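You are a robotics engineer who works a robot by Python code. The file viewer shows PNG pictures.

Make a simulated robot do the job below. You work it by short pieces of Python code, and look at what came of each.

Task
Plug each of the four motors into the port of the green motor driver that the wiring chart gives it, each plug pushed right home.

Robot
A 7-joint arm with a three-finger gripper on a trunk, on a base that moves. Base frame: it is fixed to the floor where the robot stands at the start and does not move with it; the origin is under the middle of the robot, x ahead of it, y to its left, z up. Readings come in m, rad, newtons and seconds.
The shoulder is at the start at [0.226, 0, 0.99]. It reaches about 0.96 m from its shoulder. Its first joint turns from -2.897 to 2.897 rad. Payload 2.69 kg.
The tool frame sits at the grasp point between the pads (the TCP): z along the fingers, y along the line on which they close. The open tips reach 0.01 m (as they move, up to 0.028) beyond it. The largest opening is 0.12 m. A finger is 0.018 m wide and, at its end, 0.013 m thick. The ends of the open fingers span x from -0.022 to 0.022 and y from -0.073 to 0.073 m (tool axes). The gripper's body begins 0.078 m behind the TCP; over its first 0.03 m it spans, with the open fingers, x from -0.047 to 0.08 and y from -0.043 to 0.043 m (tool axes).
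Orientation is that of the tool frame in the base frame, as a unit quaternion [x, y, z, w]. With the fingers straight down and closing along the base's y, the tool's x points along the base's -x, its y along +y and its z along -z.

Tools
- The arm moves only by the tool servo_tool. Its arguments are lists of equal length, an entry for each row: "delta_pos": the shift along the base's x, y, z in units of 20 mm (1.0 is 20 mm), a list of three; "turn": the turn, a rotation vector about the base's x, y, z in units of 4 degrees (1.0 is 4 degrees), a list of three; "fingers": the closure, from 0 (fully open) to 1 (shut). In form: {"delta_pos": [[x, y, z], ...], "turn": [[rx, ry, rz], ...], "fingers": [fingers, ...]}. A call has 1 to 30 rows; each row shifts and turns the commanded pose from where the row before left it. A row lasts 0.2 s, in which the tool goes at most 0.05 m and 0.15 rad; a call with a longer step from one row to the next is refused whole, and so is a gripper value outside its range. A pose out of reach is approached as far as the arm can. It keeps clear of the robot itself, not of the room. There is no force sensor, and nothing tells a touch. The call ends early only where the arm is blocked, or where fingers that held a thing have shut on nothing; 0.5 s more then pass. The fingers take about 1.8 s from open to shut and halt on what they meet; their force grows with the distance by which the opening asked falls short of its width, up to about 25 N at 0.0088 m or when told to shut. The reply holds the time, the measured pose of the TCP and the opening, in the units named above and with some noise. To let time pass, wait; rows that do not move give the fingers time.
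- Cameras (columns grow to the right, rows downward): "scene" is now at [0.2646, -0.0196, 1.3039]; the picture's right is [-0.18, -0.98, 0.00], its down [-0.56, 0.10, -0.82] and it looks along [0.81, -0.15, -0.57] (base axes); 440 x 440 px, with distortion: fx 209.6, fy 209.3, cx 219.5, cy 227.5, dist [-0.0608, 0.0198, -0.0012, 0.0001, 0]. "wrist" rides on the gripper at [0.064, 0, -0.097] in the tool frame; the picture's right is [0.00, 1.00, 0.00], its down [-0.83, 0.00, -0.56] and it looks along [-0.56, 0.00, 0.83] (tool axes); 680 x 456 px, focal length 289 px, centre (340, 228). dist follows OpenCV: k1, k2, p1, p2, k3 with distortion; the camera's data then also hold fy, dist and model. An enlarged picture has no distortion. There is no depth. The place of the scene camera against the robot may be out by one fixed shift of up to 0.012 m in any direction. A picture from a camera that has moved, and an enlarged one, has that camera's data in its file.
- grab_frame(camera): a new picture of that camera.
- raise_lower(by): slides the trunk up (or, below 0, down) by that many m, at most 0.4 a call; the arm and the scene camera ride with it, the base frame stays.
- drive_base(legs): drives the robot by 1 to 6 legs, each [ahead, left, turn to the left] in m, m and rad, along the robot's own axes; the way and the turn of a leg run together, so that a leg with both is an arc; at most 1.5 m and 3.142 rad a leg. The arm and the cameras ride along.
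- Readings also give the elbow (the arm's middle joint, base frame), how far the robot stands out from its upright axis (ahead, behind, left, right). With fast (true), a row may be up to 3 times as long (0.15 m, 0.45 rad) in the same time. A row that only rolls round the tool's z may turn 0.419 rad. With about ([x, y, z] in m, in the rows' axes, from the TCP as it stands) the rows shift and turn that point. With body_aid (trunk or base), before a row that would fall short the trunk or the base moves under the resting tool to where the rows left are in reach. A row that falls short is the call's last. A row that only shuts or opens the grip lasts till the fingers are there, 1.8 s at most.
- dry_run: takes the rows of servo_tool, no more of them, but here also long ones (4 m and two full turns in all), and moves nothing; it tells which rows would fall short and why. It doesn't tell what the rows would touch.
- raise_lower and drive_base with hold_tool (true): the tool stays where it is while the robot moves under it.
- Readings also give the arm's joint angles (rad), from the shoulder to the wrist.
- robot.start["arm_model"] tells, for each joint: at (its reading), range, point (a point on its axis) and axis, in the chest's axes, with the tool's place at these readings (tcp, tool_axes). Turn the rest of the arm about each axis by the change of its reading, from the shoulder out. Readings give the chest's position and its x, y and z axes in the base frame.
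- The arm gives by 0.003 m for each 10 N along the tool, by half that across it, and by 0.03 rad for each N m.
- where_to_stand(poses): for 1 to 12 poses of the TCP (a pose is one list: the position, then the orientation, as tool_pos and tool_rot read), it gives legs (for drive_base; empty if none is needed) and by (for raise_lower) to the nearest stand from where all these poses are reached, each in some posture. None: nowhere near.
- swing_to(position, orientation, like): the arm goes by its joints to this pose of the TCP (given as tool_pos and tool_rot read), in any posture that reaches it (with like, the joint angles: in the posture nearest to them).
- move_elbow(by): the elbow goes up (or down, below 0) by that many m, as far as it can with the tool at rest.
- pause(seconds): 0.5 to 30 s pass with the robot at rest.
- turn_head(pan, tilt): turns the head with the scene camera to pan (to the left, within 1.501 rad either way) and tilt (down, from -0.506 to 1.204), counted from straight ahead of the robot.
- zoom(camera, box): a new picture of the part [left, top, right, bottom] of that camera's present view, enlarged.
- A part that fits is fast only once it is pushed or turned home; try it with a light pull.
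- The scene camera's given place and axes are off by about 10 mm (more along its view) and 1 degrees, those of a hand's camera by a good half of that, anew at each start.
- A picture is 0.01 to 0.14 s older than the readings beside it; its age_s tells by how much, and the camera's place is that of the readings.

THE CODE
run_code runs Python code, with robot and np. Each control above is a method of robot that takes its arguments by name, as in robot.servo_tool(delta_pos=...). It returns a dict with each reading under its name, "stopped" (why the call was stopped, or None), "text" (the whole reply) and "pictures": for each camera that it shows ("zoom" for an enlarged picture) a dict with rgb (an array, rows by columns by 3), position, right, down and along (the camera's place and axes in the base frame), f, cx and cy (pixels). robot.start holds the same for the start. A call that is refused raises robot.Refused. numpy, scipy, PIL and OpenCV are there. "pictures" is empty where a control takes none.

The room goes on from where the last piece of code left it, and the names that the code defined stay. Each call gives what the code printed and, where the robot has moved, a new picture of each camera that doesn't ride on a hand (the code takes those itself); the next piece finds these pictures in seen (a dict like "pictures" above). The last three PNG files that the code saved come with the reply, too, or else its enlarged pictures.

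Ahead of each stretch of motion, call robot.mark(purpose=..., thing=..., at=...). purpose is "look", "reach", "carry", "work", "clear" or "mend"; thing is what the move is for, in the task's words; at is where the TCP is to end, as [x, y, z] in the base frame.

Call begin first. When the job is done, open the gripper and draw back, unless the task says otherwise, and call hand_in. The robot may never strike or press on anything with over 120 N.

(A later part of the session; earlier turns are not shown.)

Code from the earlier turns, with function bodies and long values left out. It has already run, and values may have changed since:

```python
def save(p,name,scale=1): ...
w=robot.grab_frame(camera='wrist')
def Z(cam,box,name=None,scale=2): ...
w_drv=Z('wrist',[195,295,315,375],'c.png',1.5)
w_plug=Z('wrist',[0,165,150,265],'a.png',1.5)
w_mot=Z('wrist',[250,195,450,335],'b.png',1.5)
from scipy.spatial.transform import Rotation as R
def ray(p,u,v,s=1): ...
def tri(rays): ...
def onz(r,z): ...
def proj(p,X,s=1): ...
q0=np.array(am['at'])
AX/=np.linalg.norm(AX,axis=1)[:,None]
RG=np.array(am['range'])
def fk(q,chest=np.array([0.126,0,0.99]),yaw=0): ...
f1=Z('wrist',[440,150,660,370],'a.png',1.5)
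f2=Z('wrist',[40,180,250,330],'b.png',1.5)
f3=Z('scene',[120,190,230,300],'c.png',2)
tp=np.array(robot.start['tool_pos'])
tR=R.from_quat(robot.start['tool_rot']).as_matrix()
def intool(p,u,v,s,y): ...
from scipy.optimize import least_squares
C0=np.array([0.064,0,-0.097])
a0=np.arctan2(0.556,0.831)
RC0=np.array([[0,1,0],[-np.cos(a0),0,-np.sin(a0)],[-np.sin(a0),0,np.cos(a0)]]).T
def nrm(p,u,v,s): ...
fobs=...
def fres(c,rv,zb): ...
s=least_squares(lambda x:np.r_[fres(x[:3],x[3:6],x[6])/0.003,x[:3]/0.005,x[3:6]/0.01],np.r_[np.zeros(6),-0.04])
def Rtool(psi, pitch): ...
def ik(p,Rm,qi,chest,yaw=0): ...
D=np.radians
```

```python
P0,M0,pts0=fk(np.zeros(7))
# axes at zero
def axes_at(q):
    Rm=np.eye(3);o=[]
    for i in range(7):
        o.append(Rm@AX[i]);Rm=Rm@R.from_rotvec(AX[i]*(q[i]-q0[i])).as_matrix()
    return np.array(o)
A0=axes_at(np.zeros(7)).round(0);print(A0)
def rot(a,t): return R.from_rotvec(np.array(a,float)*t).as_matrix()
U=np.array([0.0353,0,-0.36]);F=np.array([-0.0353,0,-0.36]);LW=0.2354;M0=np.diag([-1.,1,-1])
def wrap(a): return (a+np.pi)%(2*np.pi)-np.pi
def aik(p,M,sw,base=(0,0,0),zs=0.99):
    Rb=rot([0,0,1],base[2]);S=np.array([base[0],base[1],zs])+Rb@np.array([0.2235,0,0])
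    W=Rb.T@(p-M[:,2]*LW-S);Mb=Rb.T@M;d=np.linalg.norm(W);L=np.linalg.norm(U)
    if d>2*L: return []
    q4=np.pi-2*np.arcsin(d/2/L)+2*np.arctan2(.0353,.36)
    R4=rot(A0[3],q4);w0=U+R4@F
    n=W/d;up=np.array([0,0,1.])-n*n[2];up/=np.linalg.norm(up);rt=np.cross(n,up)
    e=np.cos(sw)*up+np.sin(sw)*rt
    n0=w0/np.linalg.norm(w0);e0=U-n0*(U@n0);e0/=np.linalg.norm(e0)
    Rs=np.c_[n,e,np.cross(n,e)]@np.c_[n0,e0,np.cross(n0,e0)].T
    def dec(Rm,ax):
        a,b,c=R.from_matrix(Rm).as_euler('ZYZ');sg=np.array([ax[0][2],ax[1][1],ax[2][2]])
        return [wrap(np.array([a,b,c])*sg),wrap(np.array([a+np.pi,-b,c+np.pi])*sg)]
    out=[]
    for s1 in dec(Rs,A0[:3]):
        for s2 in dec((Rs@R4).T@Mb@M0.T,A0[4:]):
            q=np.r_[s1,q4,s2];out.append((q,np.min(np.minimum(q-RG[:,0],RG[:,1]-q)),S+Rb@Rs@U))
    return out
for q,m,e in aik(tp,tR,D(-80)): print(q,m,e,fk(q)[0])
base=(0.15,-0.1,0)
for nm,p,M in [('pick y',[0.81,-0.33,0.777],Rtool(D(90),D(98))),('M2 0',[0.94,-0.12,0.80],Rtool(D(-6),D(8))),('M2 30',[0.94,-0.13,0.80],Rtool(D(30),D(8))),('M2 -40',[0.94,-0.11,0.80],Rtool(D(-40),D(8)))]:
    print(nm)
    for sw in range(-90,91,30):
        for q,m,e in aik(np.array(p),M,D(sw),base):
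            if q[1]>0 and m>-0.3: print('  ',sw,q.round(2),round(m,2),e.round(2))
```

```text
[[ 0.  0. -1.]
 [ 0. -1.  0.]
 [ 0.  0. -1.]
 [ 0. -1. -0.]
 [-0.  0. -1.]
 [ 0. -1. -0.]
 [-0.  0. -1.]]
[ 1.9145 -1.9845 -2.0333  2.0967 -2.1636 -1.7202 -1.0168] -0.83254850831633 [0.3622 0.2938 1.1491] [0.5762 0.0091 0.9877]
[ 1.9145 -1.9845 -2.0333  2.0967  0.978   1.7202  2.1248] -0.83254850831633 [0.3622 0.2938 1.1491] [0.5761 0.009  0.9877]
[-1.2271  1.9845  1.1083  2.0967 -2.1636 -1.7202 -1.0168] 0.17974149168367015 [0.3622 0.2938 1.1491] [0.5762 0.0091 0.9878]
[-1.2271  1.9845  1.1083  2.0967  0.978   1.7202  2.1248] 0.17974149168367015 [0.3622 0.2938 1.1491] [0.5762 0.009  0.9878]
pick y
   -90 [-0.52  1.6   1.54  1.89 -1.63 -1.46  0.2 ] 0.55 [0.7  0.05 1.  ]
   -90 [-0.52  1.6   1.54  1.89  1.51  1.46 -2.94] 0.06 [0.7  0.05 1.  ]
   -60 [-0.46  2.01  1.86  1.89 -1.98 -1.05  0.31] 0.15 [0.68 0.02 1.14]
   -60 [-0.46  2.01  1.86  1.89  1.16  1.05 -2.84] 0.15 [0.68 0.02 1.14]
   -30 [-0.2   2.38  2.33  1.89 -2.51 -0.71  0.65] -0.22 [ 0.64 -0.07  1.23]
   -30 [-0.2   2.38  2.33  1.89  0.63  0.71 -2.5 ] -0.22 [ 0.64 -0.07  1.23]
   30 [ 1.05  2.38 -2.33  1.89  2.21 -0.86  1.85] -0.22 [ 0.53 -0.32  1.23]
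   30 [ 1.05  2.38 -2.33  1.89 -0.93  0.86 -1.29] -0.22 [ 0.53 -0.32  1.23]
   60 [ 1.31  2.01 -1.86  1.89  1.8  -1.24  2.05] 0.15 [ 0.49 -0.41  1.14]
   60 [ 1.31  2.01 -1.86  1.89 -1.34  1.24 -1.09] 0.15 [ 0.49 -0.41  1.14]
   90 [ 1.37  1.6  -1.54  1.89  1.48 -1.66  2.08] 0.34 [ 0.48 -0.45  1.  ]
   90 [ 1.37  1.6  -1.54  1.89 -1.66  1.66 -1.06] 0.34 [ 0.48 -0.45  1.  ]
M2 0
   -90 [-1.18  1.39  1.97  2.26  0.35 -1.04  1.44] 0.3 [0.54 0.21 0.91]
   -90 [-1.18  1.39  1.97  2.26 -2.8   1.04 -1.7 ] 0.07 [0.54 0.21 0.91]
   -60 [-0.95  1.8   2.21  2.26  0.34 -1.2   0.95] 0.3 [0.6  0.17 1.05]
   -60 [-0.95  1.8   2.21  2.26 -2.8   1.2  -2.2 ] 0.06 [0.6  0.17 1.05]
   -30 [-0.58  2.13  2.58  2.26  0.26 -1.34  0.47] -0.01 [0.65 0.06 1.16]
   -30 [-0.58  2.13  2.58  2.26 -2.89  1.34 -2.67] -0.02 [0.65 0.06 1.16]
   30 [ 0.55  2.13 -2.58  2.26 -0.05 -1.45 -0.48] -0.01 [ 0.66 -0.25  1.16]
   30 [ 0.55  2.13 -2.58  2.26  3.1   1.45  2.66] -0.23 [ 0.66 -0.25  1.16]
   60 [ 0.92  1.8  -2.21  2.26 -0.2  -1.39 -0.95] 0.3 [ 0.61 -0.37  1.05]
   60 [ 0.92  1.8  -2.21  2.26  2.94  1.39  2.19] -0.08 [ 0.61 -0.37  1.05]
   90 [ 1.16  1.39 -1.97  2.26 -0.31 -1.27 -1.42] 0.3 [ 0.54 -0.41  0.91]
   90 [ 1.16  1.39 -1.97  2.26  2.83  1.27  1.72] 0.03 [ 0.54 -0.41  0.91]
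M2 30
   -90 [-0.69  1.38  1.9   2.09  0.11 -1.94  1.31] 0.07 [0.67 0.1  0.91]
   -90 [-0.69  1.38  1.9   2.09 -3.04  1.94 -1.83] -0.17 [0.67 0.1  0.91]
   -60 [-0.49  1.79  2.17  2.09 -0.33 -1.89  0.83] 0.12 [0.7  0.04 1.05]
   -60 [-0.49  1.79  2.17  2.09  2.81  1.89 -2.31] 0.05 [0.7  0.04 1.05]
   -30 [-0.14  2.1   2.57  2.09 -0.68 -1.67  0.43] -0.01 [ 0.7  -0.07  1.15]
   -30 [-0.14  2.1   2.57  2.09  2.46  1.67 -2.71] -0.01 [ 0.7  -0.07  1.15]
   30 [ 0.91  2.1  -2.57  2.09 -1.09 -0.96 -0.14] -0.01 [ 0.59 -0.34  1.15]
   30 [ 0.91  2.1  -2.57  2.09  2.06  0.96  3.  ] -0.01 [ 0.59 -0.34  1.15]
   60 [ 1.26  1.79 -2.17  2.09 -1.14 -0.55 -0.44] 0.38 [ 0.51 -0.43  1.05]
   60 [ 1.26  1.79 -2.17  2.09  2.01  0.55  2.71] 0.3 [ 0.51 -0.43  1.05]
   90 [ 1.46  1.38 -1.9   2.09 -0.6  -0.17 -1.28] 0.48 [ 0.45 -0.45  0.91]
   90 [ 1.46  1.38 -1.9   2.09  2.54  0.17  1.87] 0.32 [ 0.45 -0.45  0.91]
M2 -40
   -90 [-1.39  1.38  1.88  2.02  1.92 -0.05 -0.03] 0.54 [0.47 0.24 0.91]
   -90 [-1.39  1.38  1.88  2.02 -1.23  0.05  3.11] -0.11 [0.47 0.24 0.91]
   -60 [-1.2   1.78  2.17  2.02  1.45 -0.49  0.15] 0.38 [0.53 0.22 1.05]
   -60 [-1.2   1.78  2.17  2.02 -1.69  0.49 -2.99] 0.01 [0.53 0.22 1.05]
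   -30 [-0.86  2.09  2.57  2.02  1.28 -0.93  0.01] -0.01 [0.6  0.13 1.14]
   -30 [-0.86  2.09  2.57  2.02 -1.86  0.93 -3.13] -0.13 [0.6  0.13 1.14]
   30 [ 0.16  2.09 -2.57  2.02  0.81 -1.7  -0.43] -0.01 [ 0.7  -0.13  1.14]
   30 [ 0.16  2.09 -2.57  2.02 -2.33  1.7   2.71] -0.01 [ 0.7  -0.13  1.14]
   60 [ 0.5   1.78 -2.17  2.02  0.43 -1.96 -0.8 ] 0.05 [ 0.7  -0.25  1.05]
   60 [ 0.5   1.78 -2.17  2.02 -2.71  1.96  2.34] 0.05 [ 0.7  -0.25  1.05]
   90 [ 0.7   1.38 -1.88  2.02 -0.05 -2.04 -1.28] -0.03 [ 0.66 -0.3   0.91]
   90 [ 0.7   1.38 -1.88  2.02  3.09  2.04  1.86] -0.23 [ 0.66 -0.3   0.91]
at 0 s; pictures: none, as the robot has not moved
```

```python
poses=[('pick y',[0.81,-0.33,0.777],Rtool(D(88),D(95))),('pick r',[0.69,-0.365,0.777],Rtool(D(78),D(95))),('pick g',[0.865,-0.375,0.777],Rtool(D(85),D(95))),('above g',[0.865,-0.37,0.87],Rtool(D(85),D(95))),('mid',[0.86,-0.22,0.88],Rtool(D(65),D(50))),('M1',[0.935,-0.1,0.80],Rtool(D(25),D(5))),('M4',[0.925,-0.2,0.80],Rtool(D(25),D(5))),('M4 back',[0.87,-0.23,0.84],Rtool(D(25),D(5)))]
for base in [(0.12,-0.15,0),(0.12,-0.25,0),(0.08,-0.25,0),(0.08,-0.33,0)]:
    print(base)
    for nm,p,M in poses:
        o=''
        for sw in (-90,-70):
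            for q,m,e in aik(np.array(p),M,D(sw),base):
                if q[1]>0 and q[5]<0: o+=f' {q.round(2)} {m:.2f} {e.round(2)}'
        print('  ',nm,o)
sc=robot.start['pictures']['scene']
print(onz(ray(sc,320,385),0),onz(ray(sc,350,410),0),onz(ray(sc,345,320),0),onz(ray(sc,415,400),0.7),onz(ray(sc,392,428),0.0))
```

```text
(0.12, -0.15, 0)
   pick y  [-0.59  1.6   1.54  1.83 -1.64 -1.52  0.36] 0.49 [0.66 0.02 1.  ] [-0.57  1.87  1.75  1.83 -1.86 -1.24  0.41] 0.29 [0.65 0.01 1.09]
   pick r  [-0.57  1.6   1.52  2.16 -1.63 -1.51  0.19] 0.41 [0.66 0.02 1.  ] [-0.56  1.9   1.69  2.16 -1.81 -1.21  0.24] 0.26 [0.65 0.   1.1 ]
   pick g  [-0.41  1.6   1.54  1.56 -1.64 -1.52  0.51] 0.49 [ 0.69 -0.04  1.  ] [-0.38  1.84  1.8   1.56 -1.9  -1.28  0.56] 0.32 [ 0.68 -0.05  1.08]
   above g  [-0.4   1.72  1.43  1.51 -1.75 -1.64  0.52] 0.37 [ 0.68 -0.04  1.05] [-0.41  1.96  1.69  1.51 -2.01 -1.41  0.59] 0.21 [ 0.67 -0.05  1.12]
   mid  [-0.48  1.66  1.46  1.8  -1.17 -2.17  0.85] -0.17 [ 0.68 -0.02  1.03] [-0.48  1.93  1.68  1.8  -1.43 -1.91  0.77] 0.10 [ 0.66 -0.03  1.11]
   M1  [-0.96  1.37  1.94  2.1   0.27 -1.64  1.36] 0.37 [0.57 0.12 0.91] [-0.83  1.64  2.1   2.1   0.06 -1.69  1.06] 0.32 [0.61 0.1  1.  ]
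   M4  [-0.68  1.37  1.92  2.06  0.2  -1.86  1.33] 0.15 [0.64 0.04 0.91] [-0.55  1.64  2.09  2.06 -0.08 -1.88  1.02] 0.13 [0.67 0.01 1.  ]
   M4 back  [-0.61  1.42  1.88  2.22  0.13 -2.06  1.35] -0.06 [0.65 0.03 0.93] [-0.5   1.71  2.04  2.22 -0.2  -2.05  1.  ] -0.05 [ 0.67 -0.01  1.02]
(0.12, -0.25, 0)
   pick y  [-0.83  1.6   1.53  1.92 -1.65 -1.52  0.52] 0.49 [ 0.61 -0.01  1.  ] [-0.81  1.88  1.74  1.92 -1.86 -1.24  0.57] 0.28 [ 0.61 -0.02  1.09]
   pick r  [-0.88  1.6   1.52  2.28 -1.66 -1.51  0.37] 0.28 [0.6 0.  1. ] [-0.87  1.91  1.66  2.28 -1.81 -1.2   0.43] 0.25 [ 0.59 -0.01  1.11]
   pick g  [-0.64  1.6   1.54  1.68 -1.65 -1.53  0.62] 0.48 [ 0.65 -0.06  1.  ] [-0.62  1.86  1.78  1.68 -1.9  -1.27  0.68] 0.31 [ 0.65 -0.08  1.08]
   above g  [-0.64  1.72  1.42  1.63 -1.78 -1.65  0.64] 0.36 [ 0.65 -0.07  1.05] [-0.65  1.97  1.65  1.63 -2.02 -1.41  0.72] 0.20 [ 0.63 -0.08  1.13]
   mid  [-0.73  1.66  1.45  1.92 -1.12 -2.1   0.99] -0.10 [ 0.63 -0.04  1.03] [-0.74  1.94  1.65  1.92 -1.36 -1.83  0.89] 0.17 [ 0.62 -0.05  1.12]
   M1  [-1.22  1.37  1.94  2.1   0.32 -1.38  1.38] 0.46 [0.49 0.07 0.91] [-1.09  1.64  2.1   2.1   0.19 -1.46  1.08] 0.46 [0.54 0.06 1.  ]
   M4  [-0.97  1.37  1.95  2.14  0.27 -1.66  1.36] 0.35 [0.57 0.02 0.91] [-0.84  1.64  2.11  2.14  0.07 -1.71  1.06] 0.30 [ 0.61 -0.    1.  ]
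   M4 back  [-0.94  1.42  1.92  2.33  0.22 -1.86  1.39] 0.15 [0.58 0.02 0.93] [-0.81  1.72  2.06  2.33 -0.02 -1.89  1.06] 0.12 [ 0.61 -0.01  1.03]
(0.08, -0.25, 0)
   pick y  [-0.77  1.6   1.54  1.77 -1.65 -1.53  0.61] 0.48 [ 0.59 -0.03  1.  ] [-0.75  1.87  1.76  1.77 -1.89 -1.26  0.66] 0.30 [ 0.58 -0.04  1.09]
   pick r  [-0.84  1.6   1.52  2.16 -1.66 -1.52  0.46] 0.41 [ 0.57 -0.01  1.  ] [-0.83  1.9   1.69  2.16 -1.83 -1.22  0.52] 0.26 [ 0.56 -0.02  1.1 ]
   pick g  [-0.57  1.6   1.55  1.51 -1.65 -1.53  0.72] 0.47 [ 0.63 -0.09  1.  ] [-0.55  1.84  1.8   1.51 -1.92 -1.3   0.77] 0.33 [ 0.62 -0.1   1.08]
   above g  [-0.57  1.72  1.44  1.46 -1.76 -1.65  0.74] 0.35 [ 0.62 -0.09  1.05] [-0.57  1.95  1.7   1.46 -2.03 -1.43  0.81] 0.21 [ 0.61 -0.1   1.12]
   mid  [-0.68  1.66  1.46  1.78 -1.07 -2.05  1.08] -0.05 [ 0.6  -0.05  1.03] [-0.68  1.93  1.68  1.78 -1.33 -1.8   0.98] 0.21 [ 0.59 -0.06  1.11]
   M1  [-1.14  1.36  1.89  1.98  0.28 -1.33  1.38] 0.59 [0.48 0.05 0.91] [-1.03  1.63  2.08  1.98  0.15 -1.39  1.09] 0.49 [0.52 0.04 0.99]
   M4  [-0.92  1.37  1.91  2.01  0.24 -1.58  1.36] 0.43 [0.54 0.01 0.91] [-0.8   1.63  2.08  2.01  0.05 -1.62  1.07] 0.39 [ 0.58 -0.01  1.  ]
   M4 back  [-0.91  1.42  1.88  2.21  0.19 -1.77  1.4 ] 0.24 [0.55 0.01 0.93] [-0.79  1.71  2.04  2.21 -0.04 -1.79  1.08] 0.21 [ 0.58 -0.02  1.02]
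(0.08, -0.33, 0)
   pick y  [-0.93  1.6   1.54  1.78 -1.66 -1.53  0.76] 0.47 [ 0.55 -0.06  1.  ] [-0.91  1.87  1.76  1.78 -1.89 -1.27  0.81] 0.30 [ 0.54 -0.08  1.09]
   pick r  [-1.06  1.6   1.52  2.19 -1.67 -1.53  0.65] 0.37 [ 0.51 -0.03  1.  ] [-1.05  1.91  1.68  2.19 -1.84 -1.22  0.7 ] 0.26 [ 0.5  -0.05  1.1 ]
   pick g  [-0.73  1.6   1.54  1.55 -1.66 -1.54  0.84] 0.47 [ 0.6  -0.12  1.  ] [-0.71  1.84  1.8   1.55 -1.92 -1.3   0.89] 0.32 [ 0.59 -0.13  1.08]
   above g  [-0.72  1.72  1.43  1.5  -1.77 -1.66  0.86] 0.35 [ 0.59 -0.12  1.05] [-0.73  1.95  1.69  1.5  -2.03 -1.44  0.93] 0.21 [ 0.58 -0.13  1.12]
   mid  [-0.86  1.66  1.46  1.82 -1.04 -1.97  1.2 ] 0.03 [ 0.56 -0.08  1.03] [-0.86  1.93  1.67  1.82 -1.28 -1.72  1.09] 0.23 [ 0.55 -0.1   1.11]
   M1  [-1.3   1.36  1.88  1.92  0.31 -1.12  1.38] 0.64 [ 0.43 -0.    0.91] [-1.18  1.63  2.07  1.92  0.23 -1.2   1.08] 0.50 [ 0.47 -0.01  0.99]
   M4  [-1.12  1.37  1.91  2.02  0.28 -1.39  1.38] 0.55 [ 0.49 -0.03  0.91] [-1.    1.63  2.09  2.02  0.14 -1.45  1.09] 0.48 [ 0.52 -0.04  1.  ]
   M4 back  [-1.15  1.42  1.89  2.24  0.23 -1.57  1.42] 0.32 [ 0.48 -0.02  0.93] [-1.03  1.71  2.04  2.24  0.07 -1.61  1.11] 0.32 [ 0.52 -0.04  1.02]
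[ 0.5917 -0.6132  0.    ] [ 0.4729 -0.6985  0.    ] [ 0.8949 -0.9827  0.    ] [ 0.3504 -0.494   0.7   ] [ 0.3813 -0.8444  0.    ]
at 0 s; pictures: none, as the robot has not moved
```

```python
p=Z('scene',[220,220,440,440],'a.png',2);print({k:v for k,v in p.items() if k!='rgb'})
pfl=p
```

```text
{'position': array([ 0.2646, -0.0196,  1.3039]), 'right': array([-0.178, -0.984,  0.   ]), 'down': array([-0.5633,  0.1019, -0.8199]), 'along': array([ 0.8068, -0.1459, -0.5725]), 'f': 398.2, 'cx': -0.4, 'cy': 14.2, 'age_s': 0.039}
at 0 s; pictures: a.png
```

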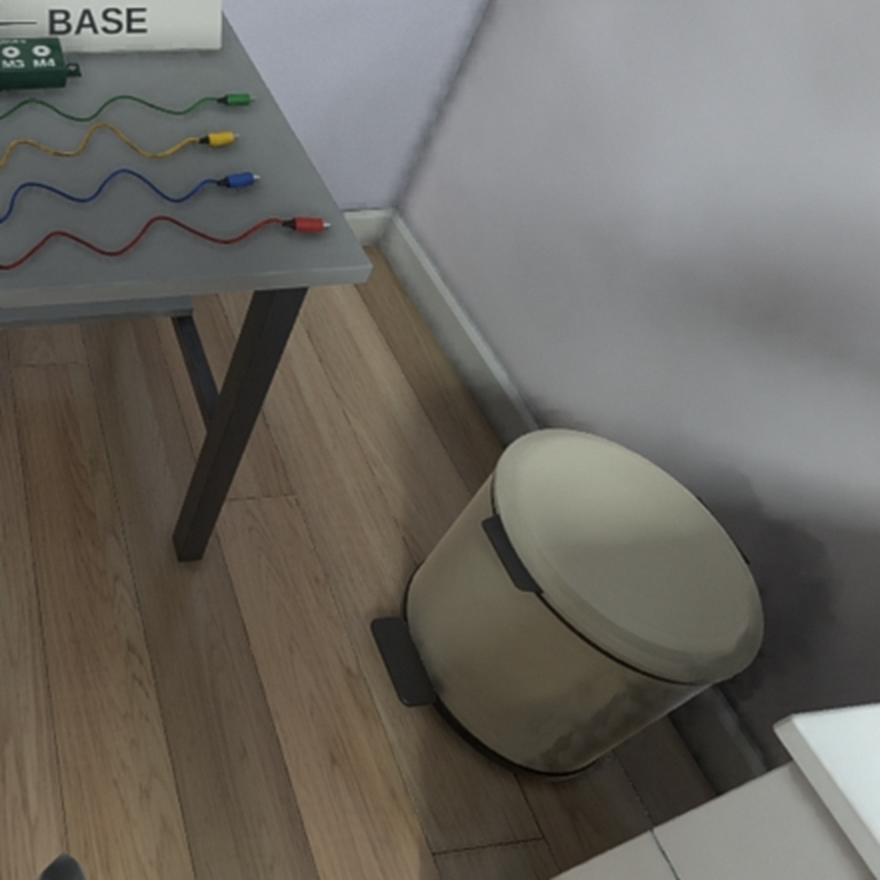

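```python
print('wall foot',onz(ray(pfl,382,245,2),0),onz(ray(pfl,500,440,2),0),onz(ray(pfl,722,792,2),0))
for zz in (0.4,0.5,0.6,0.75,0.85): print(zz,onz(ray(pfl,553,879,2),zz),onz(ray(pfl,655,830,2),zz),onz(ray(pfl,792,763,2),zz),onz(ray(pfl,793,715,2),zz),onz(ray(pfl,879,704,2),zz))
```

```text
wall foot [ 1.197  -0.9883  0.    ] [ 0.7939 -0.9512  0.    ] [ 0.366  -0.9228  0.    ]
0.4 [ 0.3157 -0.4696  0.4   ] [ 0.3252 -0.5715  0.4   ] [ 0.3398 -0.7211  0.4   ] [ 0.3665 -0.7535  0.4   ] [ 0.3593 -0.8368  0.4   ]
0.5 [ 0.3101 -0.4198  0.5   ] [ 0.3185 -0.5104  0.5   ] [ 0.3315 -0.6435  0.5   ] [ 0.3553 -0.6723  0.5   ] [ 0.3488 -0.7464  0.5   ]
0.6 [ 0.3044 -0.3701  0.6   ] [ 0.3118 -0.4494  0.6   ] [ 0.3231 -0.5659  0.6   ] [ 0.344  -0.5911  0.6   ] [ 0.3383 -0.656   0.6   ]
0.75 [ 0.2959 -0.2954  0.75  ] [ 0.3017 -0.3578  0.75  ] [ 0.3107 -0.4495  0.75  ] [ 0.3271 -0.4693  0.75  ] [ 0.3226 -0.5204  0.75  ]
0.85 [ 0.2903 -0.2456  0.85  ] [ 0.295  -0.2967  0.85  ] [ 0.3024 -0.3719  0.85  ] [ 0.3158 -0.3881  0.85  ] [ 0.3121 -0.43    0.85  ]
at 0 s; pictures: none, as the robot has not moved
```

```python
poses=[('pick y',[0.81,-0.33,0.777],Rtool(D(88),D(95))),('pick r',[0.69,-0.365,0.777],Rtool(D(78),D(95))),('pick g',[0.865,-0.375,0.777],Rtool(D(85),D(95))),('above g',[0.865,-0.37,0.87],Rtool(D(85),D(95))),('mid',[0.86,-0.25,0.88],Rtool(D(50),D(50))),('M1',[0.935,-0.1,0.80],Rtool(D(12),D(5))),('M4',[0.925,-0.2,0.80],Rtool(D(12),D(5))),('M4 back',[0.87,-0.21,0.84],Rtool(D(12),D(5)))]
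for base in [(0.1,0,0),(0.11,0,-0.35),(0.12,0,-0.5),(0.14,0,-0.7)]:
    print(base)
    for nm,p,M in poses:
        o=''
        for sw in (-90,-70):
            for q,m,e in aik(np.array(p),M,D(sw),base):
                if q[1]>0 and q[5]<0: o+=f' {q.round(2)} {m:.2f} {e.round(2)}'
        print('  ',nm,o)
```

```text
(0.1, 0, 0)
   pick y  [-0.18  1.6   1.55  1.49 -1.62 -1.51  0.3 ] 0.49 [0.68 0.03 1.  ] [-0.15  1.83  1.81  1.49 -1.89 -1.28  0.34] 0.33 [0.67 0.02 1.08]
   pick r  [-0.14  1.6   1.54  1.78 -1.62 -1.51  0.14] 0.50 [0.68 0.02 1.  ] [-0.12  1.87  1.76  1.78 -1.84 -1.24  0.18] 0.30 [0.67 0.01 1.09]
   pick g  [ 0.02  1.6   1.55  1.11 -1.63 -1.52  0.52] 0.48 [ 0.68 -0.04  1.  ] [ 0.05  1.78  1.85  1.11 -1.93 -1.34  0.56] 0.38 [ 0.68 -0.05  1.06]
   above g  [ 0.03  1.72  1.48  1.07 -1.71 -1.65  0.54] 0.36 [ 0.68 -0.05  1.05] [ 0.04  1.9   1.79  1.07 -2.01 -1.48  0.59] 0.27 [ 0.66 -0.05  1.1 ]
   mid  [-0.06  1.66  1.49  1.5  -1.08 -2.1   1.01] -0.09 [ 0.68 -0.01  1.03] [-0.05  1.9   1.75  1.5  -1.37 -1.88  0.92] 0.13 [ 0.67 -0.02  1.1 ]
   M1  [-0.67  1.37  1.91  2.02  0.24 -1.6   1.36] 0.40 [0.62 0.19 0.91] [-0.55  1.63  2.09  2.02  0.04 -1.65  1.07] 0.36 [0.65 0.16 1.  ]
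   M4  [-0.39  1.36  1.87  1.89  0.17 -1.75  1.34] 0.26 [0.66 0.1  0.91] [-0.28  1.62  2.07  1.89 -0.09 -1.76  1.05] 0.24 [0.68 0.07 0.99]
   M4 back  [-0.37  1.42  1.84  2.07  0.11 -1.93  1.37] 0.08 [0.67 0.1  0.93] [-0.27  1.7   2.01  2.07 -0.18 -1.92  1.05] 0.09 [0.68 0.06 1.02]
(0.11, 0, -0.35)
   pick y  [-0.73  1.6   1.54  1.64 -1.63 -1.52  0.34] 0.49 [0.67 0.02 1.  ] [-0.7   1.85  1.79  1.64 -1.88 -1.27  0.39] 0.31 [0.66 0.01 1.08]
   pick r  [-0.71  1.6   1.53  1.96 -1.63 -1.51  0.18] 0.50 [0.67 0.02 1.  ] [-0.69  1.89  1.73  1.96 -1.83 -1.23  0.23] 0.28 [0.66 0.   1.1 ]
   pick g  [-0.54  1.6   1.55  1.31 -1.64 -1.52  0.53] 0.48 [ 0.68 -0.04  1.  ] [-0.51  1.81  1.83  1.31 -1.92 -1.32  0.58] 0.36 [ 0.67 -0.05  1.07]
   above g  [-0.53  1.72  1.46  1.27 -1.73 -1.65  0.55] 0.36 [ 0.68 -0.05  1.05] [-0.52  1.93  1.74  1.27 -2.01 -1.45  0.61] 0.24 [ 0.66 -0.05  1.11]
   mid  [-0.61  1.66  1.47  1.68 -1.08 -2.08  1.03] -0.08 [ 0.67 -0.02  1.03] [-0.61  1.92  1.71  1.68 -1.36 -1.84  0.93] 0.17 [ 0.66 -0.02  1.11]
   M1  [-1.24  1.37  1.93  2.07  0.29 -1.45  1.38] 0.49 [0.57 0.17 0.91] [-1.11  1.64  2.1   2.07  0.14 -1.52  1.08] 0.47 [0.6  0.15 1.  ]
   M4  [-0.96  1.37  1.9   2.01  0.23 -1.66  1.36] 0.35 [0.63 0.1  0.91] [-0.84  1.63  2.08  2.01  0.01 -1.69  1.06] 0.32 [0.65 0.07 1.  ]
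   M4 back  [-0.95  1.42  1.87  2.2   0.17 -1.83  1.39] 0.18 [0.63 0.1  0.93] [-0.84  1.71  2.03  2.2  -0.07 -1.84  1.07] 0.16 [0.65 0.06 1.02]
(0.12, 0, -0.5)
   pick y  [-0.95  1.6   1.54  1.67 -1.63 -1.52  0.38] 0.49 [0.66 0.02 1.  ] [-0.93  1.86  1.78  1.67 -1.88 -1.26  0.43] 0.31 [0.65 0.   1.08]
   pick r  [-0.94  1.6   1.53  2.   -1.63 -1.51  0.22] 0.50 [0.66 0.01 1.  ] [-0.92  1.89  1.72  2.   -1.83 -1.22  0.26] 0.27 [0.64 0.   1.1 ]
   pick g  [-0.76  1.6   1.55  1.36 -1.64 -1.52  0.56] 0.48 [ 0.67 -0.05  1.  ] [-0.73  1.82  1.82  1.36 -1.92 -1.31  0.6 ] 0.35 [ 0.67 -0.06  1.07]
   above g  [-0.75  1.72  1.45  1.32 -1.73 -1.65  0.57] 0.36 [ 0.67 -0.05  1.05] [-0.75  1.93  1.73  1.32 -2.01 -1.44  0.63] 0.23 [ 0.65 -0.06  1.11]
   mid  [-0.84  1.66  1.47  1.73 -1.08 -2.07  1.06] -0.06 [ 0.67 -0.02  1.03] [-0.84  1.92  1.7   1.73 -1.34 -1.82  0.96] 0.19 [ 0.65 -0.03  1.11]
   M1  [-1.47  1.37  1.93  2.08  0.31 -1.38  1.38] 0.49 [0.54 0.16 0.91] [-1.34  1.64  2.1   2.08  0.17 -1.45  1.09] 0.47 [0.58 0.14 1.  ]
   M4  [-1.19  1.37  1.91  2.03  0.25 -1.6   1.36] 0.41 [0.61 0.09 0.91] [-1.07  1.64  2.09  2.03  0.05 -1.64  1.07] 0.36 [0.64 0.06 1.  ]
   M4 back  [-1.2   1.42  1.88  2.23  0.19 -1.77  1.4 ] 0.24 [0.61 0.1  0.93] [-1.08  1.71  2.04  2.23 -0.03 -1.79  1.08] 0.21 [0.63 0.06 1.02]
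(0.14, 0, -0.7)
   pick y  [-1.23  1.6   1.54  1.71 -1.64 -1.52  0.43] 0.49 [0.64 0.01 1.  ] [-1.21  1.86  1.77  1.71 -1.88 -1.26  0.48] 0.31 [ 0.63 -0.    1.09]
   pick r  [-1.24  1.6   1.53  2.05 -1.64 -1.51  0.27] 0.49 [0.64 0.01 1.  ] [-1.23  1.89  1.71  2.05 -1.83 -1.22  0.32] 0.27 [ 0.62 -0.    1.1 ]
   pick g  [-1.04  1.6   1.55  1.41 -1.64 -1.53  0.59] 0.48 [ 0.66 -0.06  1.  ] [-1.02  1.82  1.82  1.41 -1.92 -1.31  0.64] 0.34 [ 0.66 -0.07  1.07]
   above g  [-1.04  1.72  1.45  1.36 -1.74 -1.65  0.61] 0.36 [ 0.66 -0.06  1.05] [-1.03  1.94  1.72  1.36 -2.02 -1.44  0.67] 0.23 [ 0.64 -0.07  1.11]
   mid  [-1.14  1.66  1.46  1.78 -1.07 -2.04  1.1 ] -0.04 [ 0.65 -0.02  1.03] [-1.14  1.93  1.68  1.78 -1.33 -1.79  0.99] 0.22 [ 0.63 -0.03  1.11]
   M1  [-1.76  1.37  1.92  2.07  0.32 -1.28  1.38] 0.50 [0.51 0.14 0.91] [-1.63  1.64  2.1   2.07  0.22 -1.36  1.09] 0.47 [0.55 0.13 1.  ]
   M4  [-1.5   1.37  1.92  2.05  0.27 -1.52  1.37] 0.49 [0.58 0.08 0.91] [-1.37  1.64  2.09  2.05  0.09 -1.58  1.08] 0.43 [0.61 0.06 1.  ]
   M4 back  [-1.52  1.42  1.89  2.26  0.22 -1.68  1.41] 0.31 [0.58 0.09 0.93] [-1.4   1.71  2.04  2.26  0.03 -1.72  1.09] 0.29 [0.61 0.06 1.02]
at 0 s; pictures: none, as the robot has not moved
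```

```python
robot.mark(purpose='reach',thing='plug of the GRIP motor (yellow)',at=[0.81,-0.33,0.78])
r=robot.drive_base(legs=[[0.11,0.02,-0.35]]);print(r['text'],r['stopped'])
last=r
w1=robot.grab_frame(camera='wrist')['pictures']['wrist'];save(w1,'a.png',1.5);print({k:v for k,v in w1.items() if k!='rgb'})
```

```text
clock: 1.7
tool_pos: [0.6547, -0.1834, 0.987]
tool_rot: [0.171, 0.985, 0.0, 0.0]
opening: 0.1199
joint angles: [-1.126, 1.805, 1.023, 2.103, 1.068, 1.895, 2.014]
elbow: [0.5912, 0.1467, 1.0932]
trunk travel left (down, up): [-0.567, 0.046]
robot x, y, heading: [0.1104, 0.0041, -0.343]
stands out: [0.622, 0.306, 0.366, 0.306]
chest position: [0.2299, -0.0425, 0.9903]
chest axes: [[0.9423, -0.3346, -0.0003], [0.3346, 0.9423, 0.0], [0.0002, -0.0001, 1.0]]
head pan, tilt: [-0.18, 0.609] None
{'position': array([ 0.5939, -0.1621,  1.0833]), 'right': array([0.3323, 0.9432, 0.0001]), 'down': array([ 0.7837, -0.2762,  0.5562]), 'along': array([ 0.5247, -0.1848, -0.831 ]), 'f': 289.1, 'cx': 340.0, 'cy': 228.0, 'age_s': 0.042}
at 2 s; pictures: scene, a.png
```

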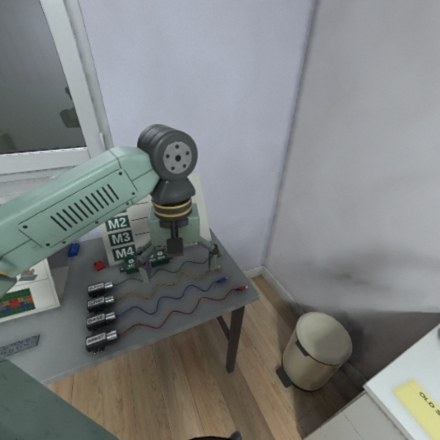

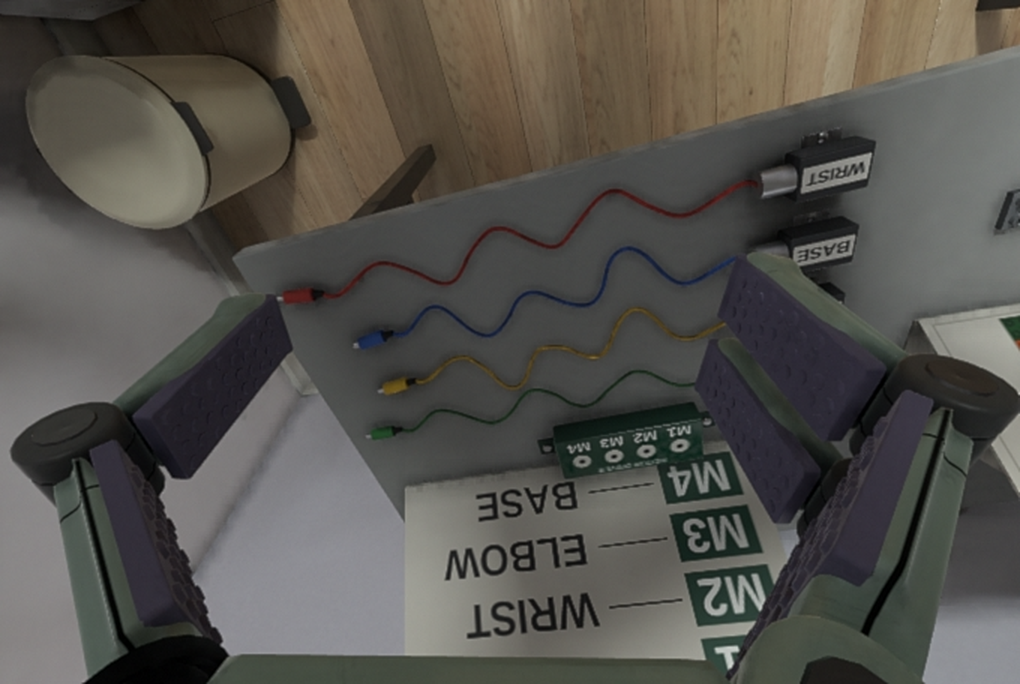

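```python
r1=r
w1_drv=Z('wrist',[355,252,475,332],'a.png',1.5)
w1_plug=Z('wrist',[160,185,325,296],'b.png',1.5)
w1_mot=Z('wrist',[460,75,620,183],'c.png',1.5)
s1_drv=Z('scene',[110,225,183,298]); s1_plug=Z('scene',[190,235,263,308]); s1_mot=Z('scene',[70,280,143,353])
for p in (w1_drv,w1_plug,w1_mot): print({k:v for k,v in p.items() if k!='rgb'})
```

```text
{'position': array([ 0.5939, -0.1621,  1.0833]), 'right': array([0.3323, 0.9432, 0.0001]), 'down': array([ 0.7837, -0.2762,  0.5562]), 'along': array([ 0.5247, -0.1848, -0.831 ]), 'f': 1638.0, 'cx': -85.0, 'cy': -134.7, 'age_s': 0.042}
{'position': array([ 0.5939, -0.1621,  1.0833]), 'right': array([0.3323, 0.9432, 0.0001]), 'down': array([ 0.7837, -0.2762,  0.5562]), 'along': array([ 0.5247, -0.1848, -0.831 ]), 'f': 1187.4, 'cx': 740.5, 'cy': 176.6, 'age_s': 0.042}
{'position': array([ 0.5939, -0.1621,  1.0833]), 'right': array([0.3323, 0.9432, 0.0001]), 'down': array([ 0.7837, -0.2762,  0.5562]), 'along': array([ 0.5247, -0.1848, -0.831 ]), 'f': 1220.4, 'cx': -504.4, 'cy': 646.0, 'age_s': 0.042}
at 2 s; pictures: a.png, b.png, c.png
```

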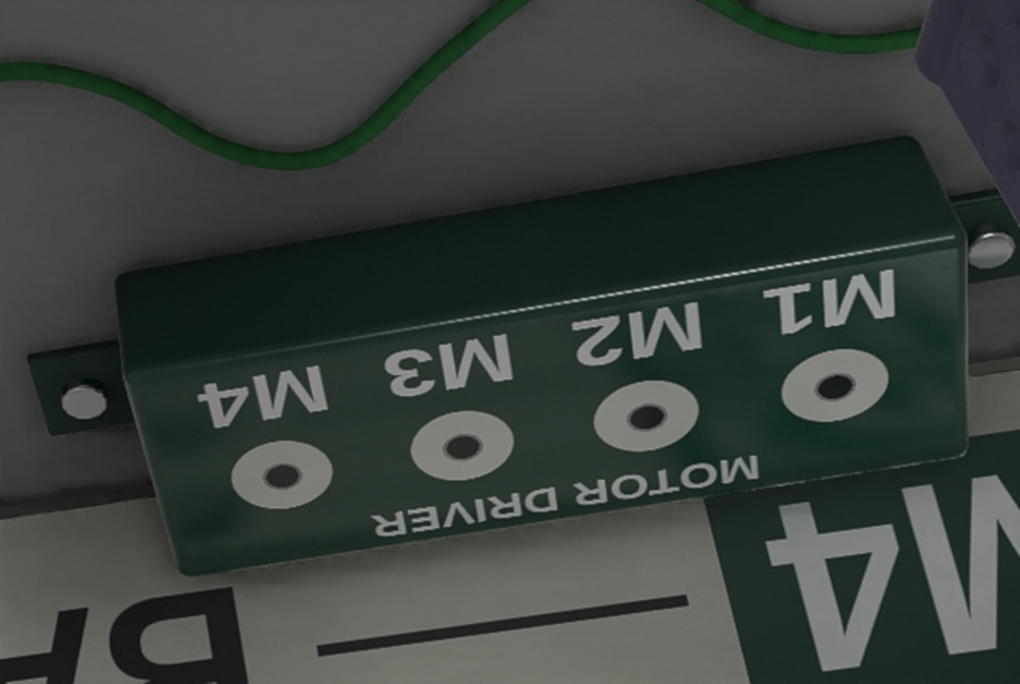

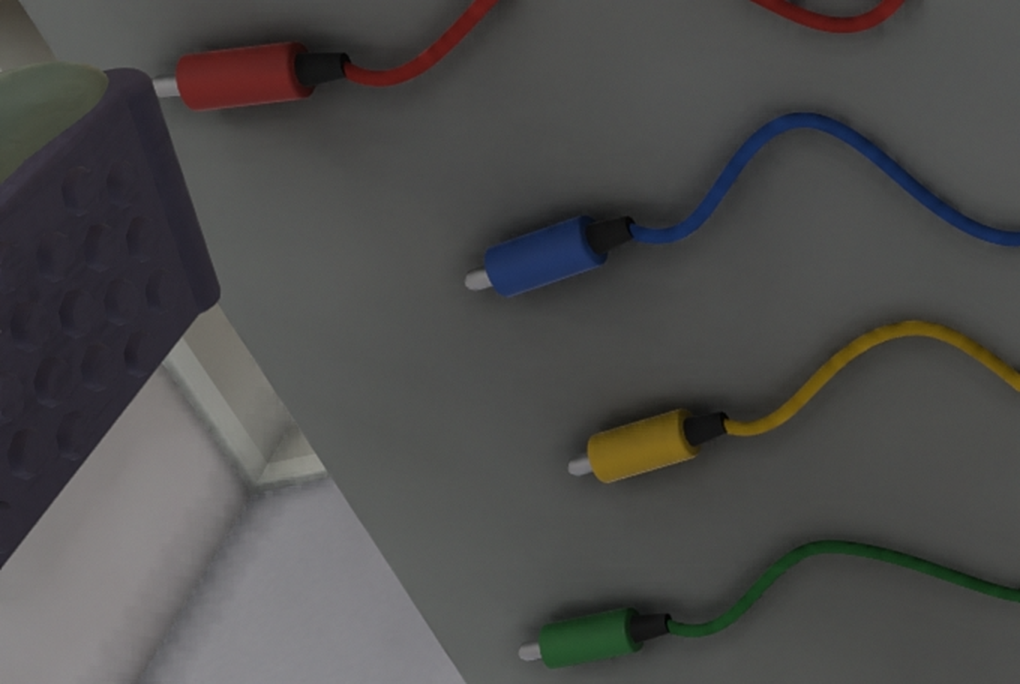

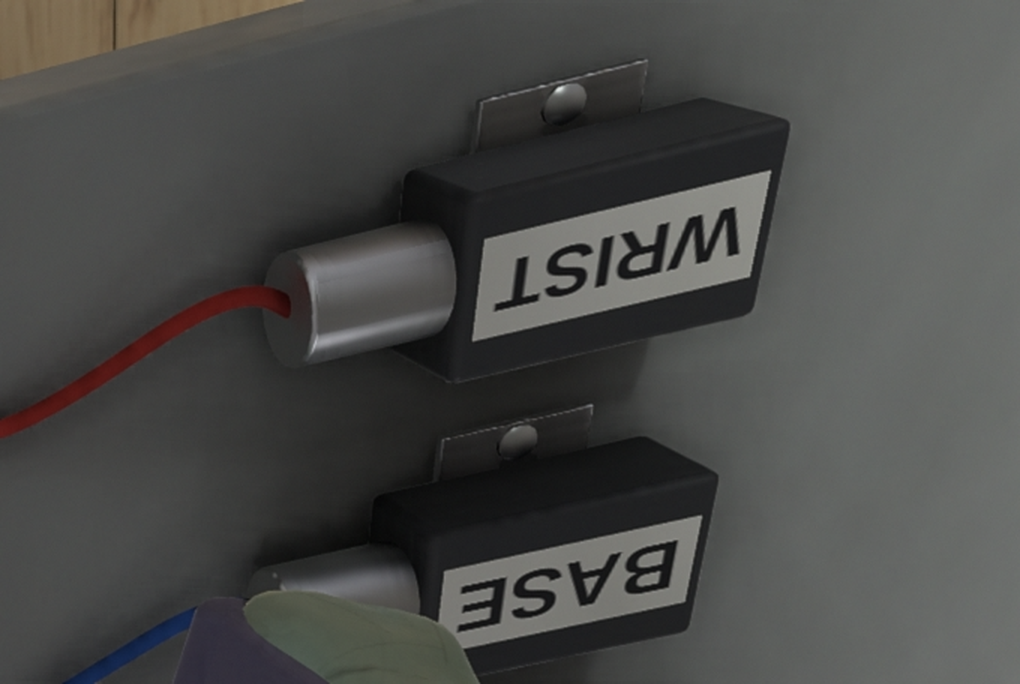

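```python
def ortho(M):
    u,_,v=np.linalg.svd(M);return u@v
def camR(p): return ortho(np.c_[p['right'],p['down'],p['along']])
def toolpose(p):
    Rt=camR(p)@RC0.T;return np.array(p['position'])-Rt@C0,Rt
views={'v0':toolpose(w_drv),'v1':toolpose(w1_drv)}
obs=[]
def add(v,p,s,d,sig=1.5):
    for k,q in d.items(): obs.append((v,k,nrm(p,*q,s),max(sig/s/p['f'],0.0005)))
add('v0',w_drv,1.5,dict(M1=(712,402),M2=(549,392),M3=(385,382),M4=(221,372),sL=(895,310)))
add('v1',w1_drv,1.5,dict(M1=(835,386),M2=(647,417),M3=(462,447),M4=(282,476),sL=(992,250),sR=(84,403)))
add('v0',w_mot,1.5,dict(l1=(490,152),l2=(648,163),l3=(639,215),l4=(485,204),l5=(467,318),l6=(615,329),l7=(608,372),b1=(527,65),b2=(620,71)))
add('v1',w1_mot,1.5,dict(l1=(485,239),l2=(771,170),l3=(750,277),l4=(472,341),l5=(444,571),l6=(701,515),l7=(686,602),b1=(479,101),b2=(647,60)))
add('v0',w_plug,1.5,dict(rtail=(415,271),btail=(735,503),btip=(538,508)),3)
add('v1',w1_plug,1.5,dict(rtail=(345,66),btail=(630,229),btip=(468,282),ytail=(724,424),ytip=(571,468),gtail=(667,624),gtip=(521,654)),3)
HE=np.zeros(6);PTS={};VC={}
samez=[['M1','M2','M3','M4'],['rtail','btail','btip','ytail','ytip','gtail','gtip','rtip'],['l1','l2','l3','l4','l5','l6','l7'],['b1','b2'],['sL','sR']]
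def campose(tpz,he=None):
    he=HE if he is None else he
    t,Rt=tpz;return t+Rt@(C0+he[:3]),Rt@RC0@R.from_rotvec(he[3:6]).as_matrix()
def BA(usef=True,verbose=True):
    global HE
    names=sorted({o[1] for o in obs});vs=list(views)
    for n in names:
        if n not in PTS:
            o=[o for o in obs if o[1]==n][0];c,Rc=campose(views[o[0]]);PTS[n]=onz((c,Rc@np.r_[o[2],1]),0.76)
    x0=np.r_[HE,-0.0375,np.zeros(6*len(vs)),np.concatenate([PTS[n] for n in names])]
    k0=7+6*len(vs)
    vi=np.array([vs.index(o[0]) for o in obs]);pi=np.array([names.index(o[1]) for o in obs]);N=np.array([o[2] for o in obs]);SG=np.array([o[3] for o in obs])
    def vp(x,i):
        dv=x[7+6*i:13+6*i];t,Rt=views[vs[i]];return t+dv[:3],R.from_rotvec(dv[3:]).as_matrix()@Rt
    def f(x):
        P=x[k0:].reshape(-1,3);cs=[campose(vp(x,i),x[:6]) for i in range(len(vs))]
        C=np.array([c[0] for c in cs]);RR=np.array([c[1] for c in cs])
        d=np.einsum('nji,nj->ni',RR[vi],P[pi]-C[vi]);e=(d[:,:2]/d[:,2:]-N)/SG[:,None]
        out=[e.ravel(),x[:3]/0.005,x[3:6]/0.01,(x[7:k0].reshape(-1,6)/np.r_[[0.0005]*3,[0.002]*3]).ravel()]
        if usef: out.append(fres(x[:3],x[3:6],x[6])/0.008)
        for g in samez:
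            zz=np.array([P[names.index(n),2] for n in g if n in names]);out.append((zz-zz.mean())/0.0002)
        return np.concatenate(out)
    s=least_squares(f,x0,x_scale=0.001,loss='soft_l1',f_scale=2);x=s.x;HE=x[:6].copy()
    cov=np.linalg.pinv(s.jac.T@s.jac);sd=np.sqrt(np.diag(cov))
    for i,n in enumerate(names): PTS[n]=x[k0+3*i:k0+3*i+3]
    for i,v in enumerate(vs): VC[v]=vp(x,i)
    if verbose:
        print('HE',HE,'sd',sd[:6],'cost',s.cost)
        for i,v in enumerate(vs): print(v,x[7+6*i:13+6*i])
        for i,n in enumerate(names): print(n,PTS[n],sd[k0+3*i:k0+3*i+3])
        e=s.fun[:2*len(obs)].reshape(-1,2);print([(o[0],o[1],ee.round(1)) for o,ee in zip(obs,e) if abs(ee).max()>2])
BA()
```

```text
HE [-0.0006  0.0035  0.0038 -0.0017 -0.0021 -0.0083] sd [0.0005 0.0006 0.0008 0.0053 0.0039 0.0031] cost 8.014049690130491
v0 [-0.0001 -0.      0.0001  0.0003 -0.0008 -0.0012]
v1 [ 0.0001  0.     -0.0001 -0.0003  0.0005  0.0009]
M1 [ 0.9944 -0.1024  0.7477] [0.004  0.0018 0.0026]
M2 [ 0.9915 -0.1381  0.7477] [0.004  0.0018 0.0026]
M3 [ 0.9885 -0.1739  0.7477] [0.0039 0.0019 0.0026]
M4 [ 0.9855 -0.2095  0.7477] [0.0039 0.0021 0.0026]
b1 [0.7176 0.0299 0.7201] [0.0024 0.0012 0.0025]
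b2 [0.7199 0.0575 0.7201] [0.0025 0.0013 0.0025]
btail [ 0.7731 -0.3428  0.7256] [0.0028 0.0026 0.0033]
btip [ 0.7745 -0.3875  0.7256] [0.0029 0.003  0.0033]
gtail [ 0.8932 -0.3944  0.7256] [0.0042 0.0035 0.0033]
gtip [ 0.8906 -0.4387  0.7256] [0.0041 0.0039 0.0033]
l1 [0.7335 0.0194 0.7429] [0.0023 0.0011 0.0022]
l2 [0.7372 0.0649 0.7429] [0.0024 0.0012 0.0023]
l3 [0.7553 0.0635 0.7429] [0.0025 0.0013 0.0023]
l4 [0.7514 0.0179 0.7429] [0.0024 0.0011 0.0022]
l5 [0.7956 0.0137 0.7429] [0.0027 0.0012 0.0022]
l6 [0.7995 0.0594 0.7429] [0.0028 0.0014 0.0023]
l7 [0.8175 0.0583 0.7428] [0.003  0.0014 0.0023]
rtail [ 0.7139 -0.3832  0.7256] [0.0024 0.0028 0.0033]
sL [ 0.9933 -0.0645  0.7242] [0.0042 0.0018 0.0028]
sR [ 0.9781 -0.2468  0.7242] [0.004  0.0024 0.0028]
ytail [ 0.8339 -0.348   0.7256] [0.0034 0.0028 0.0033]
ytip [ 0.8344 -0.3922  0.7256] [0.0034 0.0032 0.0033]
[]
at 2 s; pictures: none, as the robot has not moved
```

```python
base=tuple(r1['robot x, y, heading'])
pt=np.array([0.834,-0.335,0.87]);Mt=Rtool(D(90),D(95))
c=[q for q,m,e in aik(pt,Mt,D(-78),base) if q[1]>0 and q[5]<0][0];print(c)
qa=np.array(r1['joint angles'])
for t in np.linspace(0,1,9): print(fk(qa+(c-qa)*t,r1['chest position'],base[2])[0])
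robot.mark(purpose='reach',thing='plug of the GRIP motor (yellow)',at=[0.834,-0.358,0.748])
try:
    r=robot.swing_to(position=pt.tolist(),orientation=R.from_matrix(Mt).as_quat().tolist(),like=c.tolist());last=r;print(r['text'])
    w2=robot.grab_frame(camera='wrist')['pictures']['wrist'];save(w2,'a.png',1.5)
except robot.Refused as e: print('refused',e)
```

```text
[-0.6583  1.8581  1.5888  1.4797 -1.8932 -1.4993  0.4088]
[ 0.6551 -0.1845  0.9872]
[ 0.5994 -0.3003  1.0165]
[ 0.5877 -0.3946  1.1028]
[ 0.6525 -0.4575  1.1906]
[ 0.7743 -0.4853  1.2197]
[ 0.8948 -0.4791  1.1642]
[ 0.9541 -0.4452  1.0485]
[ 0.9272 -0.3947  0.9315]
[ 0.8372 -0.34    0.8703]
clock: 7.0
tool_pos: [0.8341, -0.3344, 0.8702]
tool_rot: [0.708, 0.705, -0.032, 0.032]
opening: 0.1199
joint angles: [-0.675, 1.805, 1.527, 1.506, -1.834, -1.543, 0.391]
elbow: [0.6664, 0.0087, 1.0762]
trunk travel left (down, up): [-0.567, 0.046]
robot x, y, heading: [0.1108, 0.0041, -0.343]
stands out: [0.875, 0.306, 0.306, 0.306]
chest position: [0.2301, -0.0425, 0.9905]
chest axes: [[0.9422, -0.3351, 0.0], [0.3351, 0.9422, 0.0], [0.0, 0.0, 1.0]]
head pan, tilt: [-0.18, 0.609]
at 7 s; pictures: scene, a.png
```

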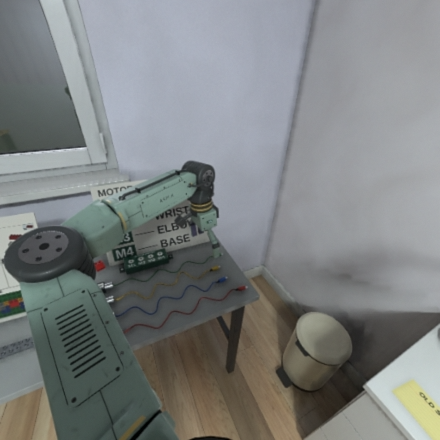

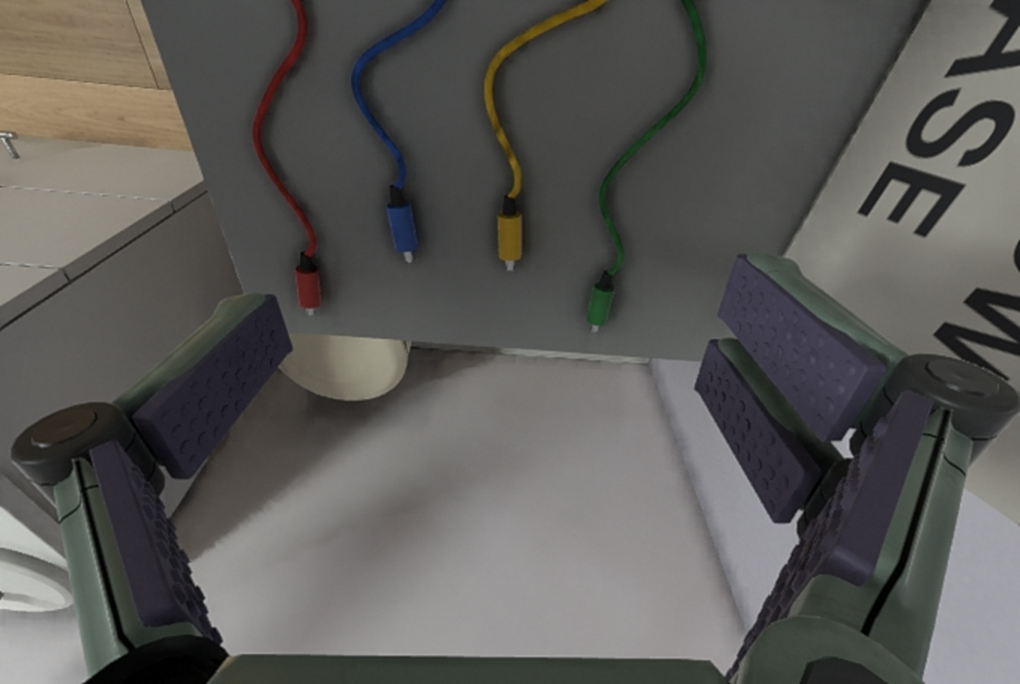

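```python
r2=r
w2a=Z('wrist',[245,112,365,192],'a.png',1.5)
w2b=Z('wrist',[325,150,445,230],'b.png',1.5)
w2c=Z('wrist',[165,140,285,220],'c.png',1.5)
s2_drv=Z('scene',[110,225,183,298]); s2_plug=Z('scene',[185,228,258,301])
print(toolpose(w2a))
```

```text
(array([ 0.8337, -0.3353,  0.8701]), array([[ 0.0002,  1.    ,  0.0006],
       [ 0.9959, -0.0001, -0.0908],
       [-0.0908,  0.0007, -0.9959]]))
at 7 s; pictures: a.png, b.png, c.png
```

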